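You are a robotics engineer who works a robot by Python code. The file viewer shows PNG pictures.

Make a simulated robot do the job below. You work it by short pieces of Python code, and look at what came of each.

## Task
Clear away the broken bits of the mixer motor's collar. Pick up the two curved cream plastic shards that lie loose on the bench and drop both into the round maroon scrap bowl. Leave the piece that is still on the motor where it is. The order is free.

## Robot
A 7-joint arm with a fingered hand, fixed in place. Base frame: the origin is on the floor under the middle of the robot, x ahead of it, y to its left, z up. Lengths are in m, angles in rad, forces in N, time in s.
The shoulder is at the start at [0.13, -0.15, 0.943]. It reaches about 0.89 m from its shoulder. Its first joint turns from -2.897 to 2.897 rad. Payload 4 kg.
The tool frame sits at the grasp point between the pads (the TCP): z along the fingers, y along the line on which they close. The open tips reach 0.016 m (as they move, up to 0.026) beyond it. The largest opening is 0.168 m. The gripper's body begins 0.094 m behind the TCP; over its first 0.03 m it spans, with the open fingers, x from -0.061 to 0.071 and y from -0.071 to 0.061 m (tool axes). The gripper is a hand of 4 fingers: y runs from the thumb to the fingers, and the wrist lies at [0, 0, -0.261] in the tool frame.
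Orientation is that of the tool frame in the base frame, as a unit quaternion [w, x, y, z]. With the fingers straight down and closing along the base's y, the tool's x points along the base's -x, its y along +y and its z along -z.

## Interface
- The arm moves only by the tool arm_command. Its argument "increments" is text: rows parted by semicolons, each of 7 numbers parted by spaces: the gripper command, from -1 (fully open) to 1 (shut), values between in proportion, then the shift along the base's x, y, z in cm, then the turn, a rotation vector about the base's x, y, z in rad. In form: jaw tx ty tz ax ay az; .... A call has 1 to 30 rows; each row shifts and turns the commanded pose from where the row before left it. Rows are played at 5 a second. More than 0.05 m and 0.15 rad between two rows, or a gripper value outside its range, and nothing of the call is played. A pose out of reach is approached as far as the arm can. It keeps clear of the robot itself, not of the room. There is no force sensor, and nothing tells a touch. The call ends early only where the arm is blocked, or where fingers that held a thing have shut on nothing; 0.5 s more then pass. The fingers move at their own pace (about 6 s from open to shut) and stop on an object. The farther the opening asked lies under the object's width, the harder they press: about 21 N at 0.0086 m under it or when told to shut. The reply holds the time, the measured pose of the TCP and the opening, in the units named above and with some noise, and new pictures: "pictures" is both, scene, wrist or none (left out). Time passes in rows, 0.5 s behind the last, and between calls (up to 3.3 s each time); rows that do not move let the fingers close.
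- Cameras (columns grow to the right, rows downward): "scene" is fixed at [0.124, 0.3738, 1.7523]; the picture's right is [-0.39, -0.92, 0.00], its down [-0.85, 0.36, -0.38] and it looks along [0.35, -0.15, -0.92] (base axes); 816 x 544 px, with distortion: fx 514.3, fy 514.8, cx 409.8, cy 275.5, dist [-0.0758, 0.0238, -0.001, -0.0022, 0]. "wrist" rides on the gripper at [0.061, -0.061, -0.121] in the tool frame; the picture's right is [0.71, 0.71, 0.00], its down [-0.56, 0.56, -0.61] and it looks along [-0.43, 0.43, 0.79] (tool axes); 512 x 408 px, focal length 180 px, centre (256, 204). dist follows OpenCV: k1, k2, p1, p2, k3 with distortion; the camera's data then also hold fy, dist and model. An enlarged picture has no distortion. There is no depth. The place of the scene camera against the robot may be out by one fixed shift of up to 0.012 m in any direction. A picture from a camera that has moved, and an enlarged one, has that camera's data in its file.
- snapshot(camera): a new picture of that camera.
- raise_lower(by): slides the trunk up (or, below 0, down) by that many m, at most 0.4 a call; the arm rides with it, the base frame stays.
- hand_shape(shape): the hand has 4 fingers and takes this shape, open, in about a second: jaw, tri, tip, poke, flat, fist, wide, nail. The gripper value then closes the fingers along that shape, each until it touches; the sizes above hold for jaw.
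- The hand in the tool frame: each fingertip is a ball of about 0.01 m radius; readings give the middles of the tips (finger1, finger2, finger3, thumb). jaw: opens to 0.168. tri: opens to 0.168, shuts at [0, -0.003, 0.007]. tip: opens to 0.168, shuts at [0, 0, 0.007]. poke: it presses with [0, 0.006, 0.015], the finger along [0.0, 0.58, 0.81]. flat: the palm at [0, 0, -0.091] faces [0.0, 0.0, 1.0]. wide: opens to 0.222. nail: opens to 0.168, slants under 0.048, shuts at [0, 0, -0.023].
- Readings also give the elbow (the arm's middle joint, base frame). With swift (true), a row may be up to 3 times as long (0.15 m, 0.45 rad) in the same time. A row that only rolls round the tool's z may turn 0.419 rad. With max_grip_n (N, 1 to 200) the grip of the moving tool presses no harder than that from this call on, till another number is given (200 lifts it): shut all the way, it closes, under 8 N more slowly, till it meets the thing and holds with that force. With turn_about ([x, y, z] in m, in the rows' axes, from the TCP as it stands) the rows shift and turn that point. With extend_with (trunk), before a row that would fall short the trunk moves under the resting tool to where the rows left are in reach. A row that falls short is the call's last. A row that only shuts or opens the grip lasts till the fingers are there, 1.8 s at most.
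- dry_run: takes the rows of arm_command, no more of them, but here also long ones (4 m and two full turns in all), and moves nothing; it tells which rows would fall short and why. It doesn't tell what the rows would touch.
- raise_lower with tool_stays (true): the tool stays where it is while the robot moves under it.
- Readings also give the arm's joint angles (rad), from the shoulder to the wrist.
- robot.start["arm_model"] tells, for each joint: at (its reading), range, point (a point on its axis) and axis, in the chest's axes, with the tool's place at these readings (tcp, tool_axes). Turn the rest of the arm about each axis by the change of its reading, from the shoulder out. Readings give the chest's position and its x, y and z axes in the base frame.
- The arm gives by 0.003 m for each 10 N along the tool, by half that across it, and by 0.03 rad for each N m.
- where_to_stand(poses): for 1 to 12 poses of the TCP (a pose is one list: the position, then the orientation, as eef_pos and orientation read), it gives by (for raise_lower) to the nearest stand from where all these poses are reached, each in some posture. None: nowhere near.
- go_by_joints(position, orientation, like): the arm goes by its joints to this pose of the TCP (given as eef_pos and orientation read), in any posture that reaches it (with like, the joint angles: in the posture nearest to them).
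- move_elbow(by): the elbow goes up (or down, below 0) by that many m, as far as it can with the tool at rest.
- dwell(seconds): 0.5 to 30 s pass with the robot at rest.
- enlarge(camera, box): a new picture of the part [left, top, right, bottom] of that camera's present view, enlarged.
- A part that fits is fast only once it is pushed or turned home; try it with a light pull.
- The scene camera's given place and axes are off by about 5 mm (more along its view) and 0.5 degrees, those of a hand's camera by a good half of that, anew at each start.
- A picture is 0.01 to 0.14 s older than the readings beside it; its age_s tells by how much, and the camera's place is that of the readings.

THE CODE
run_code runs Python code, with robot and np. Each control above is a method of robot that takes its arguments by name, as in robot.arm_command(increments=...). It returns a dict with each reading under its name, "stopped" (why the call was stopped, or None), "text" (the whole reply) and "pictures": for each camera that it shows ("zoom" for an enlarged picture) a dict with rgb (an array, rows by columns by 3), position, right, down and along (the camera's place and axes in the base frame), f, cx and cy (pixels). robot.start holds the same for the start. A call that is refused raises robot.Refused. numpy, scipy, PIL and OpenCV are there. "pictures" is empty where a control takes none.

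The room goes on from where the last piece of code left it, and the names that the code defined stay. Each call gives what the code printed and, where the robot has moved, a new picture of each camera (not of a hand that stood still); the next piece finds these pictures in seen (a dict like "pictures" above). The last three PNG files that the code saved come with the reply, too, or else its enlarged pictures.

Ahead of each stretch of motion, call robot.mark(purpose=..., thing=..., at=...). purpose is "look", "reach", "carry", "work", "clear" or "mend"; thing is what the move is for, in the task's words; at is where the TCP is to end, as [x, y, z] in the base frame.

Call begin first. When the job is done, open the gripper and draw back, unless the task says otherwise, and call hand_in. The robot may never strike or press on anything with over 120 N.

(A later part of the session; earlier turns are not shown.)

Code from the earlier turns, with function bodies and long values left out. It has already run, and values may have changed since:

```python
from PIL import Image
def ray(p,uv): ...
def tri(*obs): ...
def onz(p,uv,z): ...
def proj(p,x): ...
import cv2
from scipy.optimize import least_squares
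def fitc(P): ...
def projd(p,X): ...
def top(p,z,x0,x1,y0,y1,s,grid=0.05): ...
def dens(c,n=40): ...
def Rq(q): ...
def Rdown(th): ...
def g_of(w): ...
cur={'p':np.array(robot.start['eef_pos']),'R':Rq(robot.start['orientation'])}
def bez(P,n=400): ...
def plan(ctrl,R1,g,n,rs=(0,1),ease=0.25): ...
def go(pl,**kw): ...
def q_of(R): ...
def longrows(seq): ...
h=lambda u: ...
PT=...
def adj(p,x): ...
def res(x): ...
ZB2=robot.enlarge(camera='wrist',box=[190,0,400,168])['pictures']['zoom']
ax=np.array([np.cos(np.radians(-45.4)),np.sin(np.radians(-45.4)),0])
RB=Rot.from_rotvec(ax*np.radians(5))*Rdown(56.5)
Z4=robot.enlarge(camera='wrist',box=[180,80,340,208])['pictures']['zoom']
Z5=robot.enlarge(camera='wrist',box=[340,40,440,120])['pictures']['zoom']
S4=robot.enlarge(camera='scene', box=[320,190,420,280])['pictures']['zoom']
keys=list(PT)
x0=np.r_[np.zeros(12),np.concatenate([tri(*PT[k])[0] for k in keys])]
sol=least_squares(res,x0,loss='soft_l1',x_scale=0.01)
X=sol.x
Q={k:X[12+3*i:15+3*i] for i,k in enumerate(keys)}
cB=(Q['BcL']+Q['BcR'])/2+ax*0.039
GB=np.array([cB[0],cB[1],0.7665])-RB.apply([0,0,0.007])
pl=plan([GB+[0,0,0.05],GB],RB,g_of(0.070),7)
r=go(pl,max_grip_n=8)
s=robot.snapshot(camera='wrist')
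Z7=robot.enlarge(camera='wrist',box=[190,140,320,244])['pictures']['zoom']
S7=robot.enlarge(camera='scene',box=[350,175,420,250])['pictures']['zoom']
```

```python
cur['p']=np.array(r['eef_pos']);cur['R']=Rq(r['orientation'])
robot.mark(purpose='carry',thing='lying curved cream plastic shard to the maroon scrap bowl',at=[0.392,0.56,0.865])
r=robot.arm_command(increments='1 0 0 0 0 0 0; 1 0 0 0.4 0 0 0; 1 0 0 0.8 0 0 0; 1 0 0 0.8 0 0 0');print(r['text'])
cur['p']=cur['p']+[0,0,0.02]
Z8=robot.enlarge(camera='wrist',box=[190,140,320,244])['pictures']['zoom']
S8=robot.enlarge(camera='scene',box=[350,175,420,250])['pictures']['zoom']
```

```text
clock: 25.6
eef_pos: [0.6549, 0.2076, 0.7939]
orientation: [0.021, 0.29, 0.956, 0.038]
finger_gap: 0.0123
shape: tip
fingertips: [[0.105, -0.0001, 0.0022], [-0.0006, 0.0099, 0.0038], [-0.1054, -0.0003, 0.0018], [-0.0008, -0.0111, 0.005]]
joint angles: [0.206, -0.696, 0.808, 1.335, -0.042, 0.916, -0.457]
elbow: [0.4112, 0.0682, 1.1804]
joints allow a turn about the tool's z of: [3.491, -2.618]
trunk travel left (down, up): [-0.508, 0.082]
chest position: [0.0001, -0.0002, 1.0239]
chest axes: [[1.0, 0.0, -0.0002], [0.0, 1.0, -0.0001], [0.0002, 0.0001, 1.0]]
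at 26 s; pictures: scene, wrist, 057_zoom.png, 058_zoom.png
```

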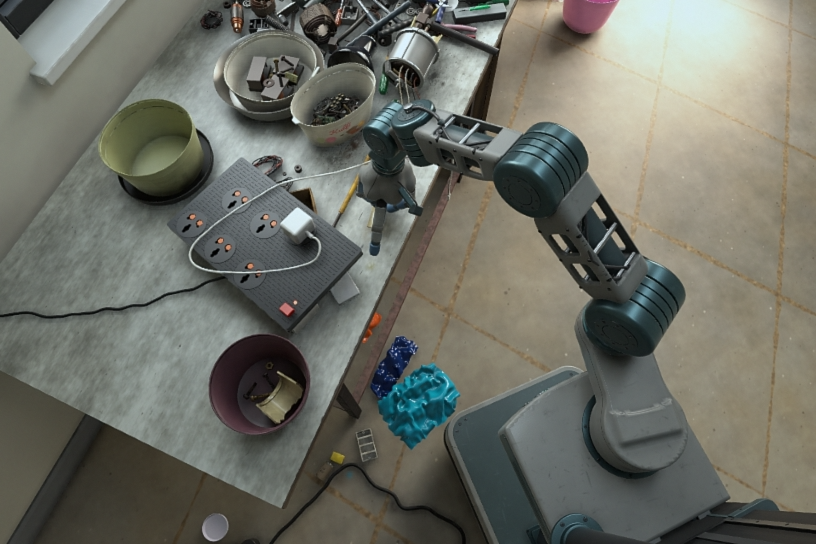

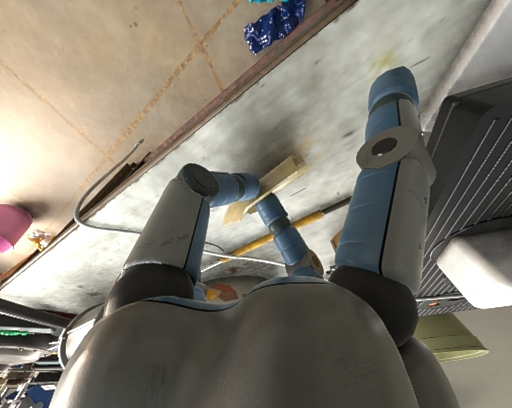

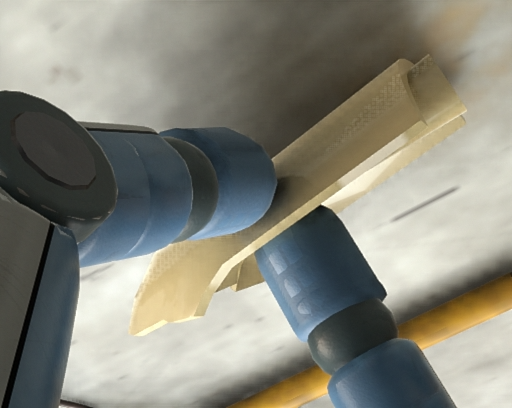

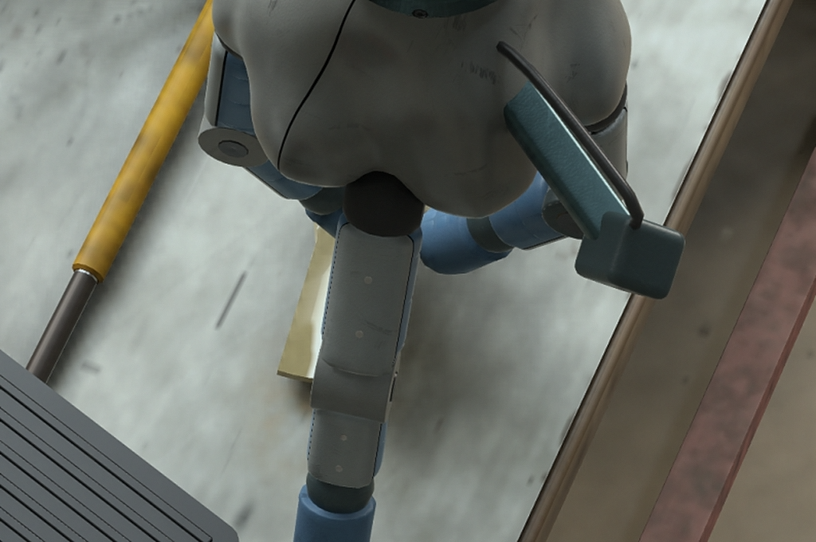

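```python
print(robot.dry_run(increments='1 0 0 0 0 0 0')['text'])
Z9=robot.enlarge(camera='wrist',box=[210,145,315,229])['pictures']['zoom']
im=cv2.resize(Z9['rgb'],None,fx=2,fy=2,interpolation=cv2.INTER_CUBIC)
Rn=Rq(r['orientation']);pn=np.array(r['eef_pos'])
for dz in (0,0.005,0.01,0.015):
    u=proj(adj(Z9,X),pn+Rn.apply([-0.0007,-0.0006,0.0044-dz]))*2;cv2.circle(im,(int(u[0]),int(u[1])),4,(255,0,0),-1)
for t in (r['fingertips'][1],r['fingertips'][3]):
    P=pn+Rn.apply(t);c=adj(Z9,X);u=proj(c,P)*2;cv2.circle(im,(int(u[0]),int(u[1])),int(2*0.01*c['f']/((P-c['position'])@c['along'])),(0,255,0),1)
Image.fromarray(im).save('a.png')
print('low corner',tri((adj(Z8,X),(465,123)),(adj(S8,X),(278,374))))
```

```text
every row is in reach
fingertips at the last pose, as now bent (base frame): [[0.568, 0.266, 0.79], [0.66, 0.216, 0.791], [0.742, 0.149, 0.794], [0.649, 0.199, 0.788]]
low corner (array([0.6423, 0.2593, 0.7585]), [0.0004, 0.0004])
at 26 s; pictures: scene, wrist, a.png
```

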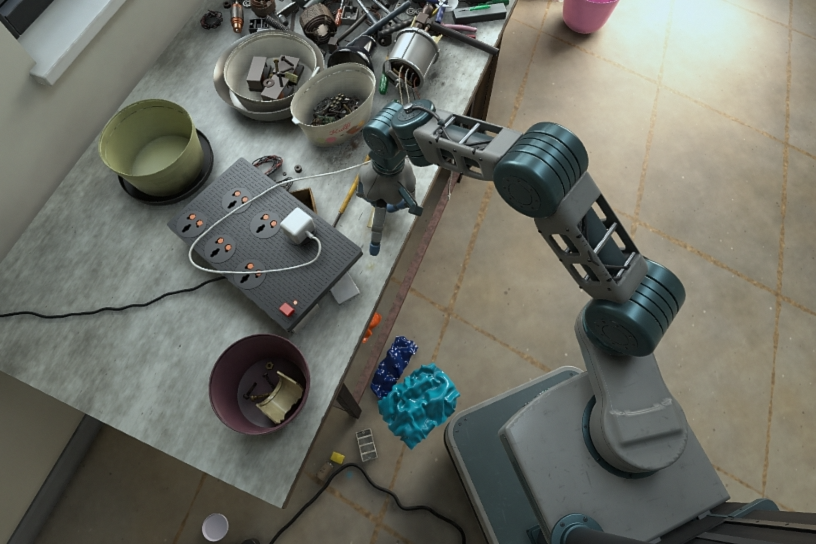

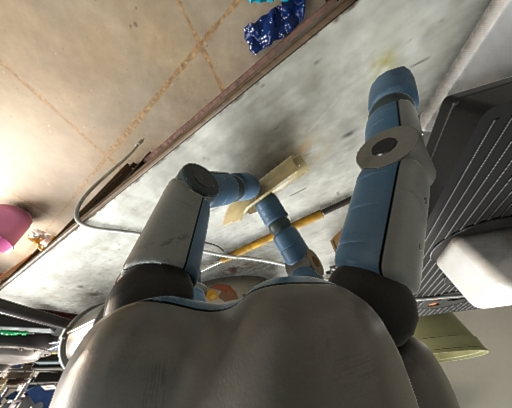

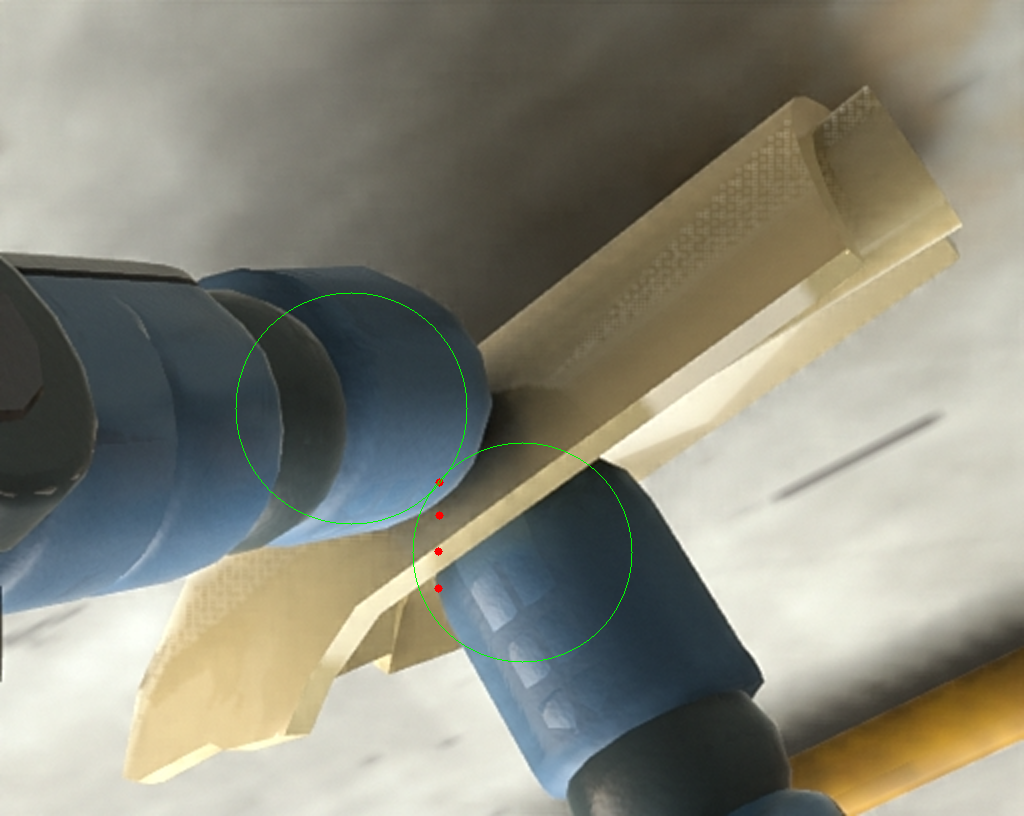

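```python
DB=[0.386,0.559,0.868]
robot.mark(purpose='carry',thing='second curved cream plastic shard to the maroon scrap bowl',at=DB)
p0=cur['p']
pl=plan([[p0[0],p0[1],0.91],[p0[0]-0.01,p0[1]+0.01,0.98],[DB[0]+0.02,DB[1]-0.03,0.99],[DB[0],DB[1],0.97],DB],cur['R'],1,25)
print(pl['P'].round(3))
d=robot.dry_run(increments=pl['rows']);print(d['text'])
r=go(pl)
robot.enlarge(camera='wrist',box=[140,60,420,280])
```

```text
max step 0.0315 max rot 0.0
[[0.654 0.207 0.794]
 [0.654 0.207 0.796]
 [0.654 0.207 0.804]
 [0.654 0.208 0.817]
 [0.653 0.209 0.834]
 [0.65  0.213 0.856]
 [0.642 0.222 0.881]
 [0.629 0.239 0.904]
 [0.613 0.26  0.922]
 [0.596 0.282 0.935]
 [0.577 0.306 0.945]
 [0.559 0.33  0.952]
 [0.54  0.355 0.958]
 [0.521 0.38  0.962]
 [0.502 0.405 0.964]
 [0.483 0.43  0.965]
 [0.464 0.455 0.964]
 [0.445 0.48  0.961]
 [0.426 0.505 0.955]
 [0.409 0.528 0.944]
 [0.396 0.546 0.927]
 [0.389 0.555 0.908]
 [0.387 0.558 0.891]
 [0.386 0.559 0.878]
 [0.386 0.559 0.871]
 [0.386 0.559 0.868]]
every row is in reach
fingertips at the last pose, as now bent (base frame): [[0.299, 0.618, 0.864], [0.392, 0.568, 0.865], [0.474, 0.501, 0.868], [0.381, 0.551, 0.862]]
clock: 31.1
eef_pos: [0.3873, 0.5594, 0.8672]
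orientation: [0.021, 0.289, 0.956, 0.038]
finger_gap: 0.0111
shape: tip
fingertips: [[0.1084, 0.0005, -0.0014], [-0.0006, 0.0099, 0.0038], [-0.1074, -0.0006, -0.0011], [-0.0008, -0.0111, 0.005]]
joint angles: [-0.449, -0.808, 0.813, 1.058, 0.103, 1.192, 0.176]
elbow: [0.2746, 0.275, 1.1801]
joints allow a turn about the tool's z of: [2.793, -3.142]
trunk travel left (down, up): [-0.508, 0.082]
chest position: [-0.0001, -0.0002, 1.0242]
chest axes: [[1.0, 0.0, 0.0], [0.0, 1.0, -0.0001], [0.0, 0.0001, 1.0]]
at 31 s; pictures: scene, wrist, 065_zoom.png
```

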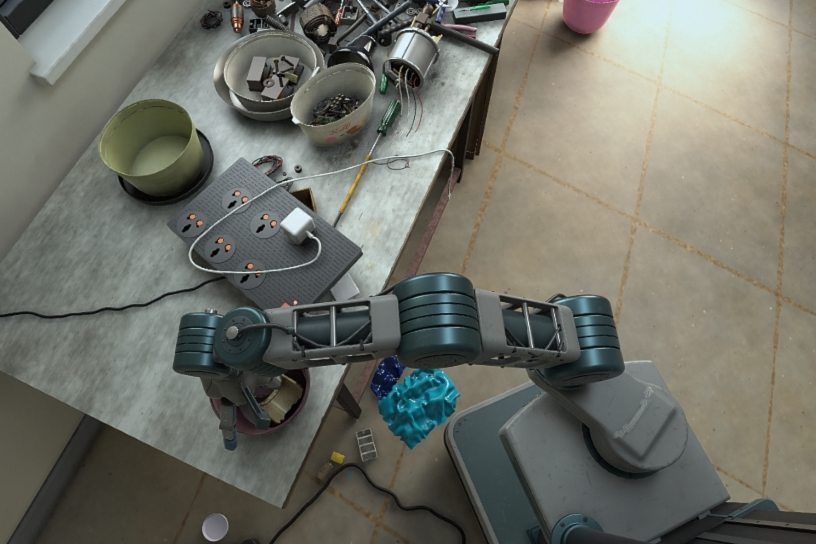

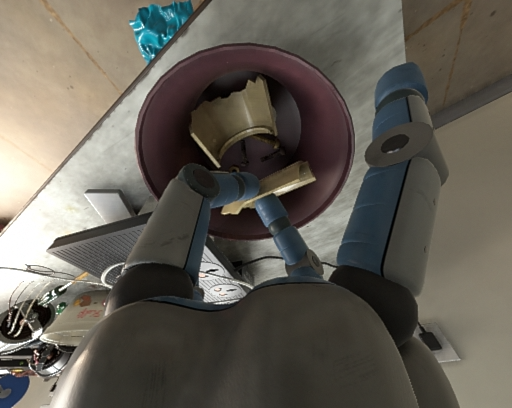

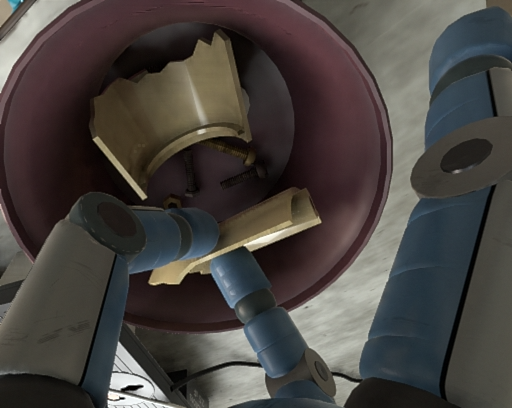

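```python
END=[0.37,0.32,1.02]
robot.mark(purpose='clear',thing='second shard, dropped into the maroon scrap bowl',at=END)
cur['p']=np.array(r['eef_pos'])
pl=plan([[DB[0],DB[1],0.97],[DB[0],DB[1]-0.03,1.02],END],Rdown(56.5),-1,17,rs=(0.3,1))
pl['rows']='%.4f 0 0 0 0 0 0; '%g_of(0.04)+pl['rows']
print(robot.dry_run(increments=pl['rows'])['text'])
r=go(pl)
robot.enlarge(camera='scene', box=[190,310,350,450])
robot.enlarge(camera='scene', box=[300,0,520,160])
```

```text
max step 0.026 max rot 0.01
every row is in reach
fingertips at the last pose, as now bent (base frame): [[0.279, 0.38, 1.022], [0.375, 0.328, 1.017], [0.459, 0.26, 1.022], [0.363, 0.311, 1.016]]
clock: 36.0
eef_pos: [0.3691, 0.3199, 1.0211]
orientation: [-0.001, 0.287, 0.958, 0.001]
finger_gap: 0.1675
shape: tip
fingertips: [[0.1242, -0.0002, -0.0124], [-0.0004, 0.0934, 0.0074], [-0.1245, 0.0002, -0.012], [-0.0001, -0.0941, 0.0063]]
joint angles: [-0.002, -1.141, 0.096, 1.597, -0.024, 1.447, 0.18]
elbow: [0.2529, 0.0568, 1.2802]
joints allow a turn about the tool's z of: [2.967, -4.363]
trunk travel left (down, up): [-0.508, 0.082]
chest position: [-0.0001, -0.0003, 1.0235]
chest axes: [[1.0, 0.0, 0.0], [0.0, 1.0, 0.0], [0.0, 0.0, 1.0]]
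at 36 s; pictures: scene, wrist, 069_zoom.png, 070_zoom.png
```

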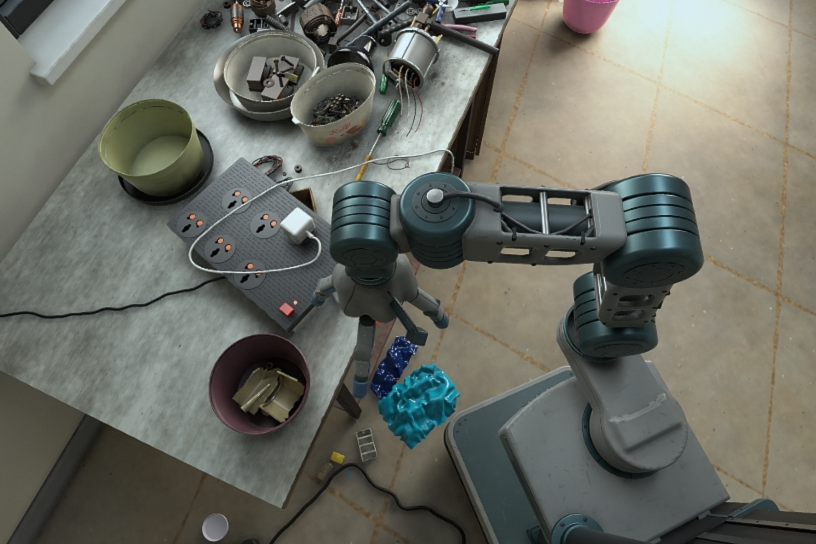

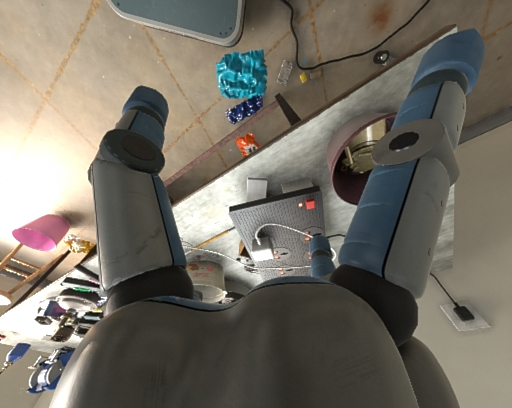

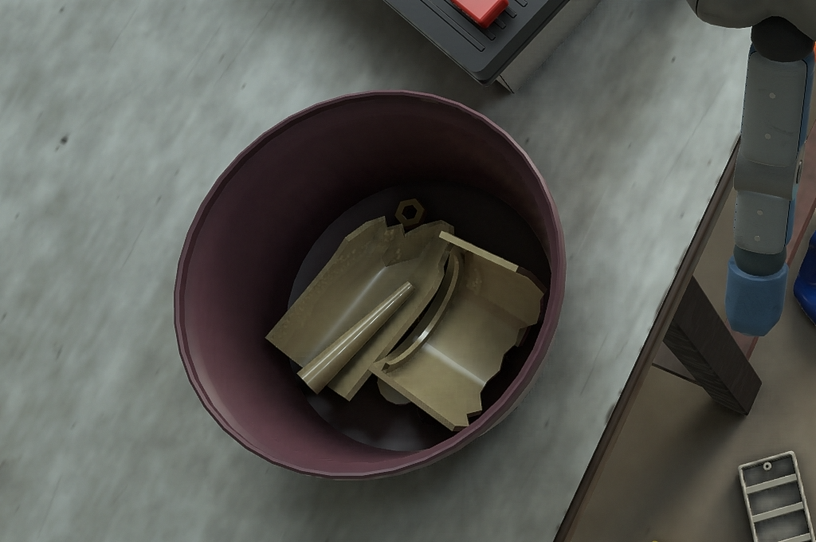

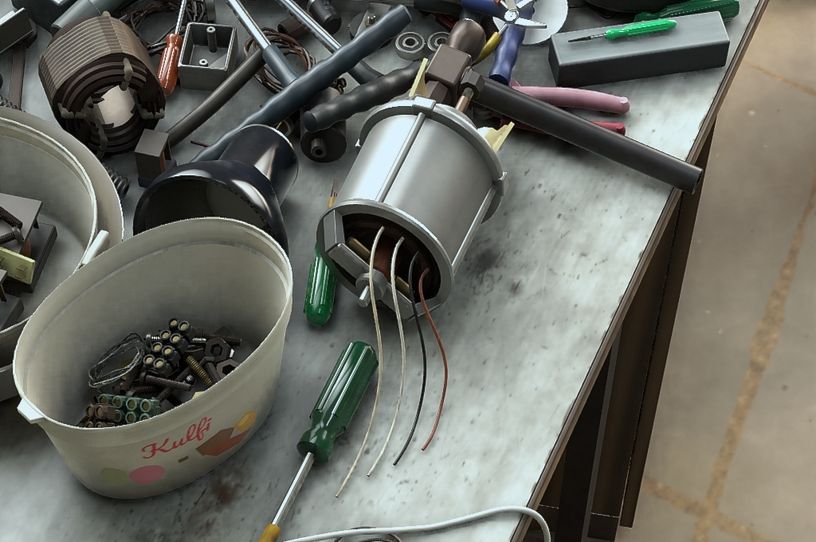

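Request:
hand_in()

```text
Handed in.
```

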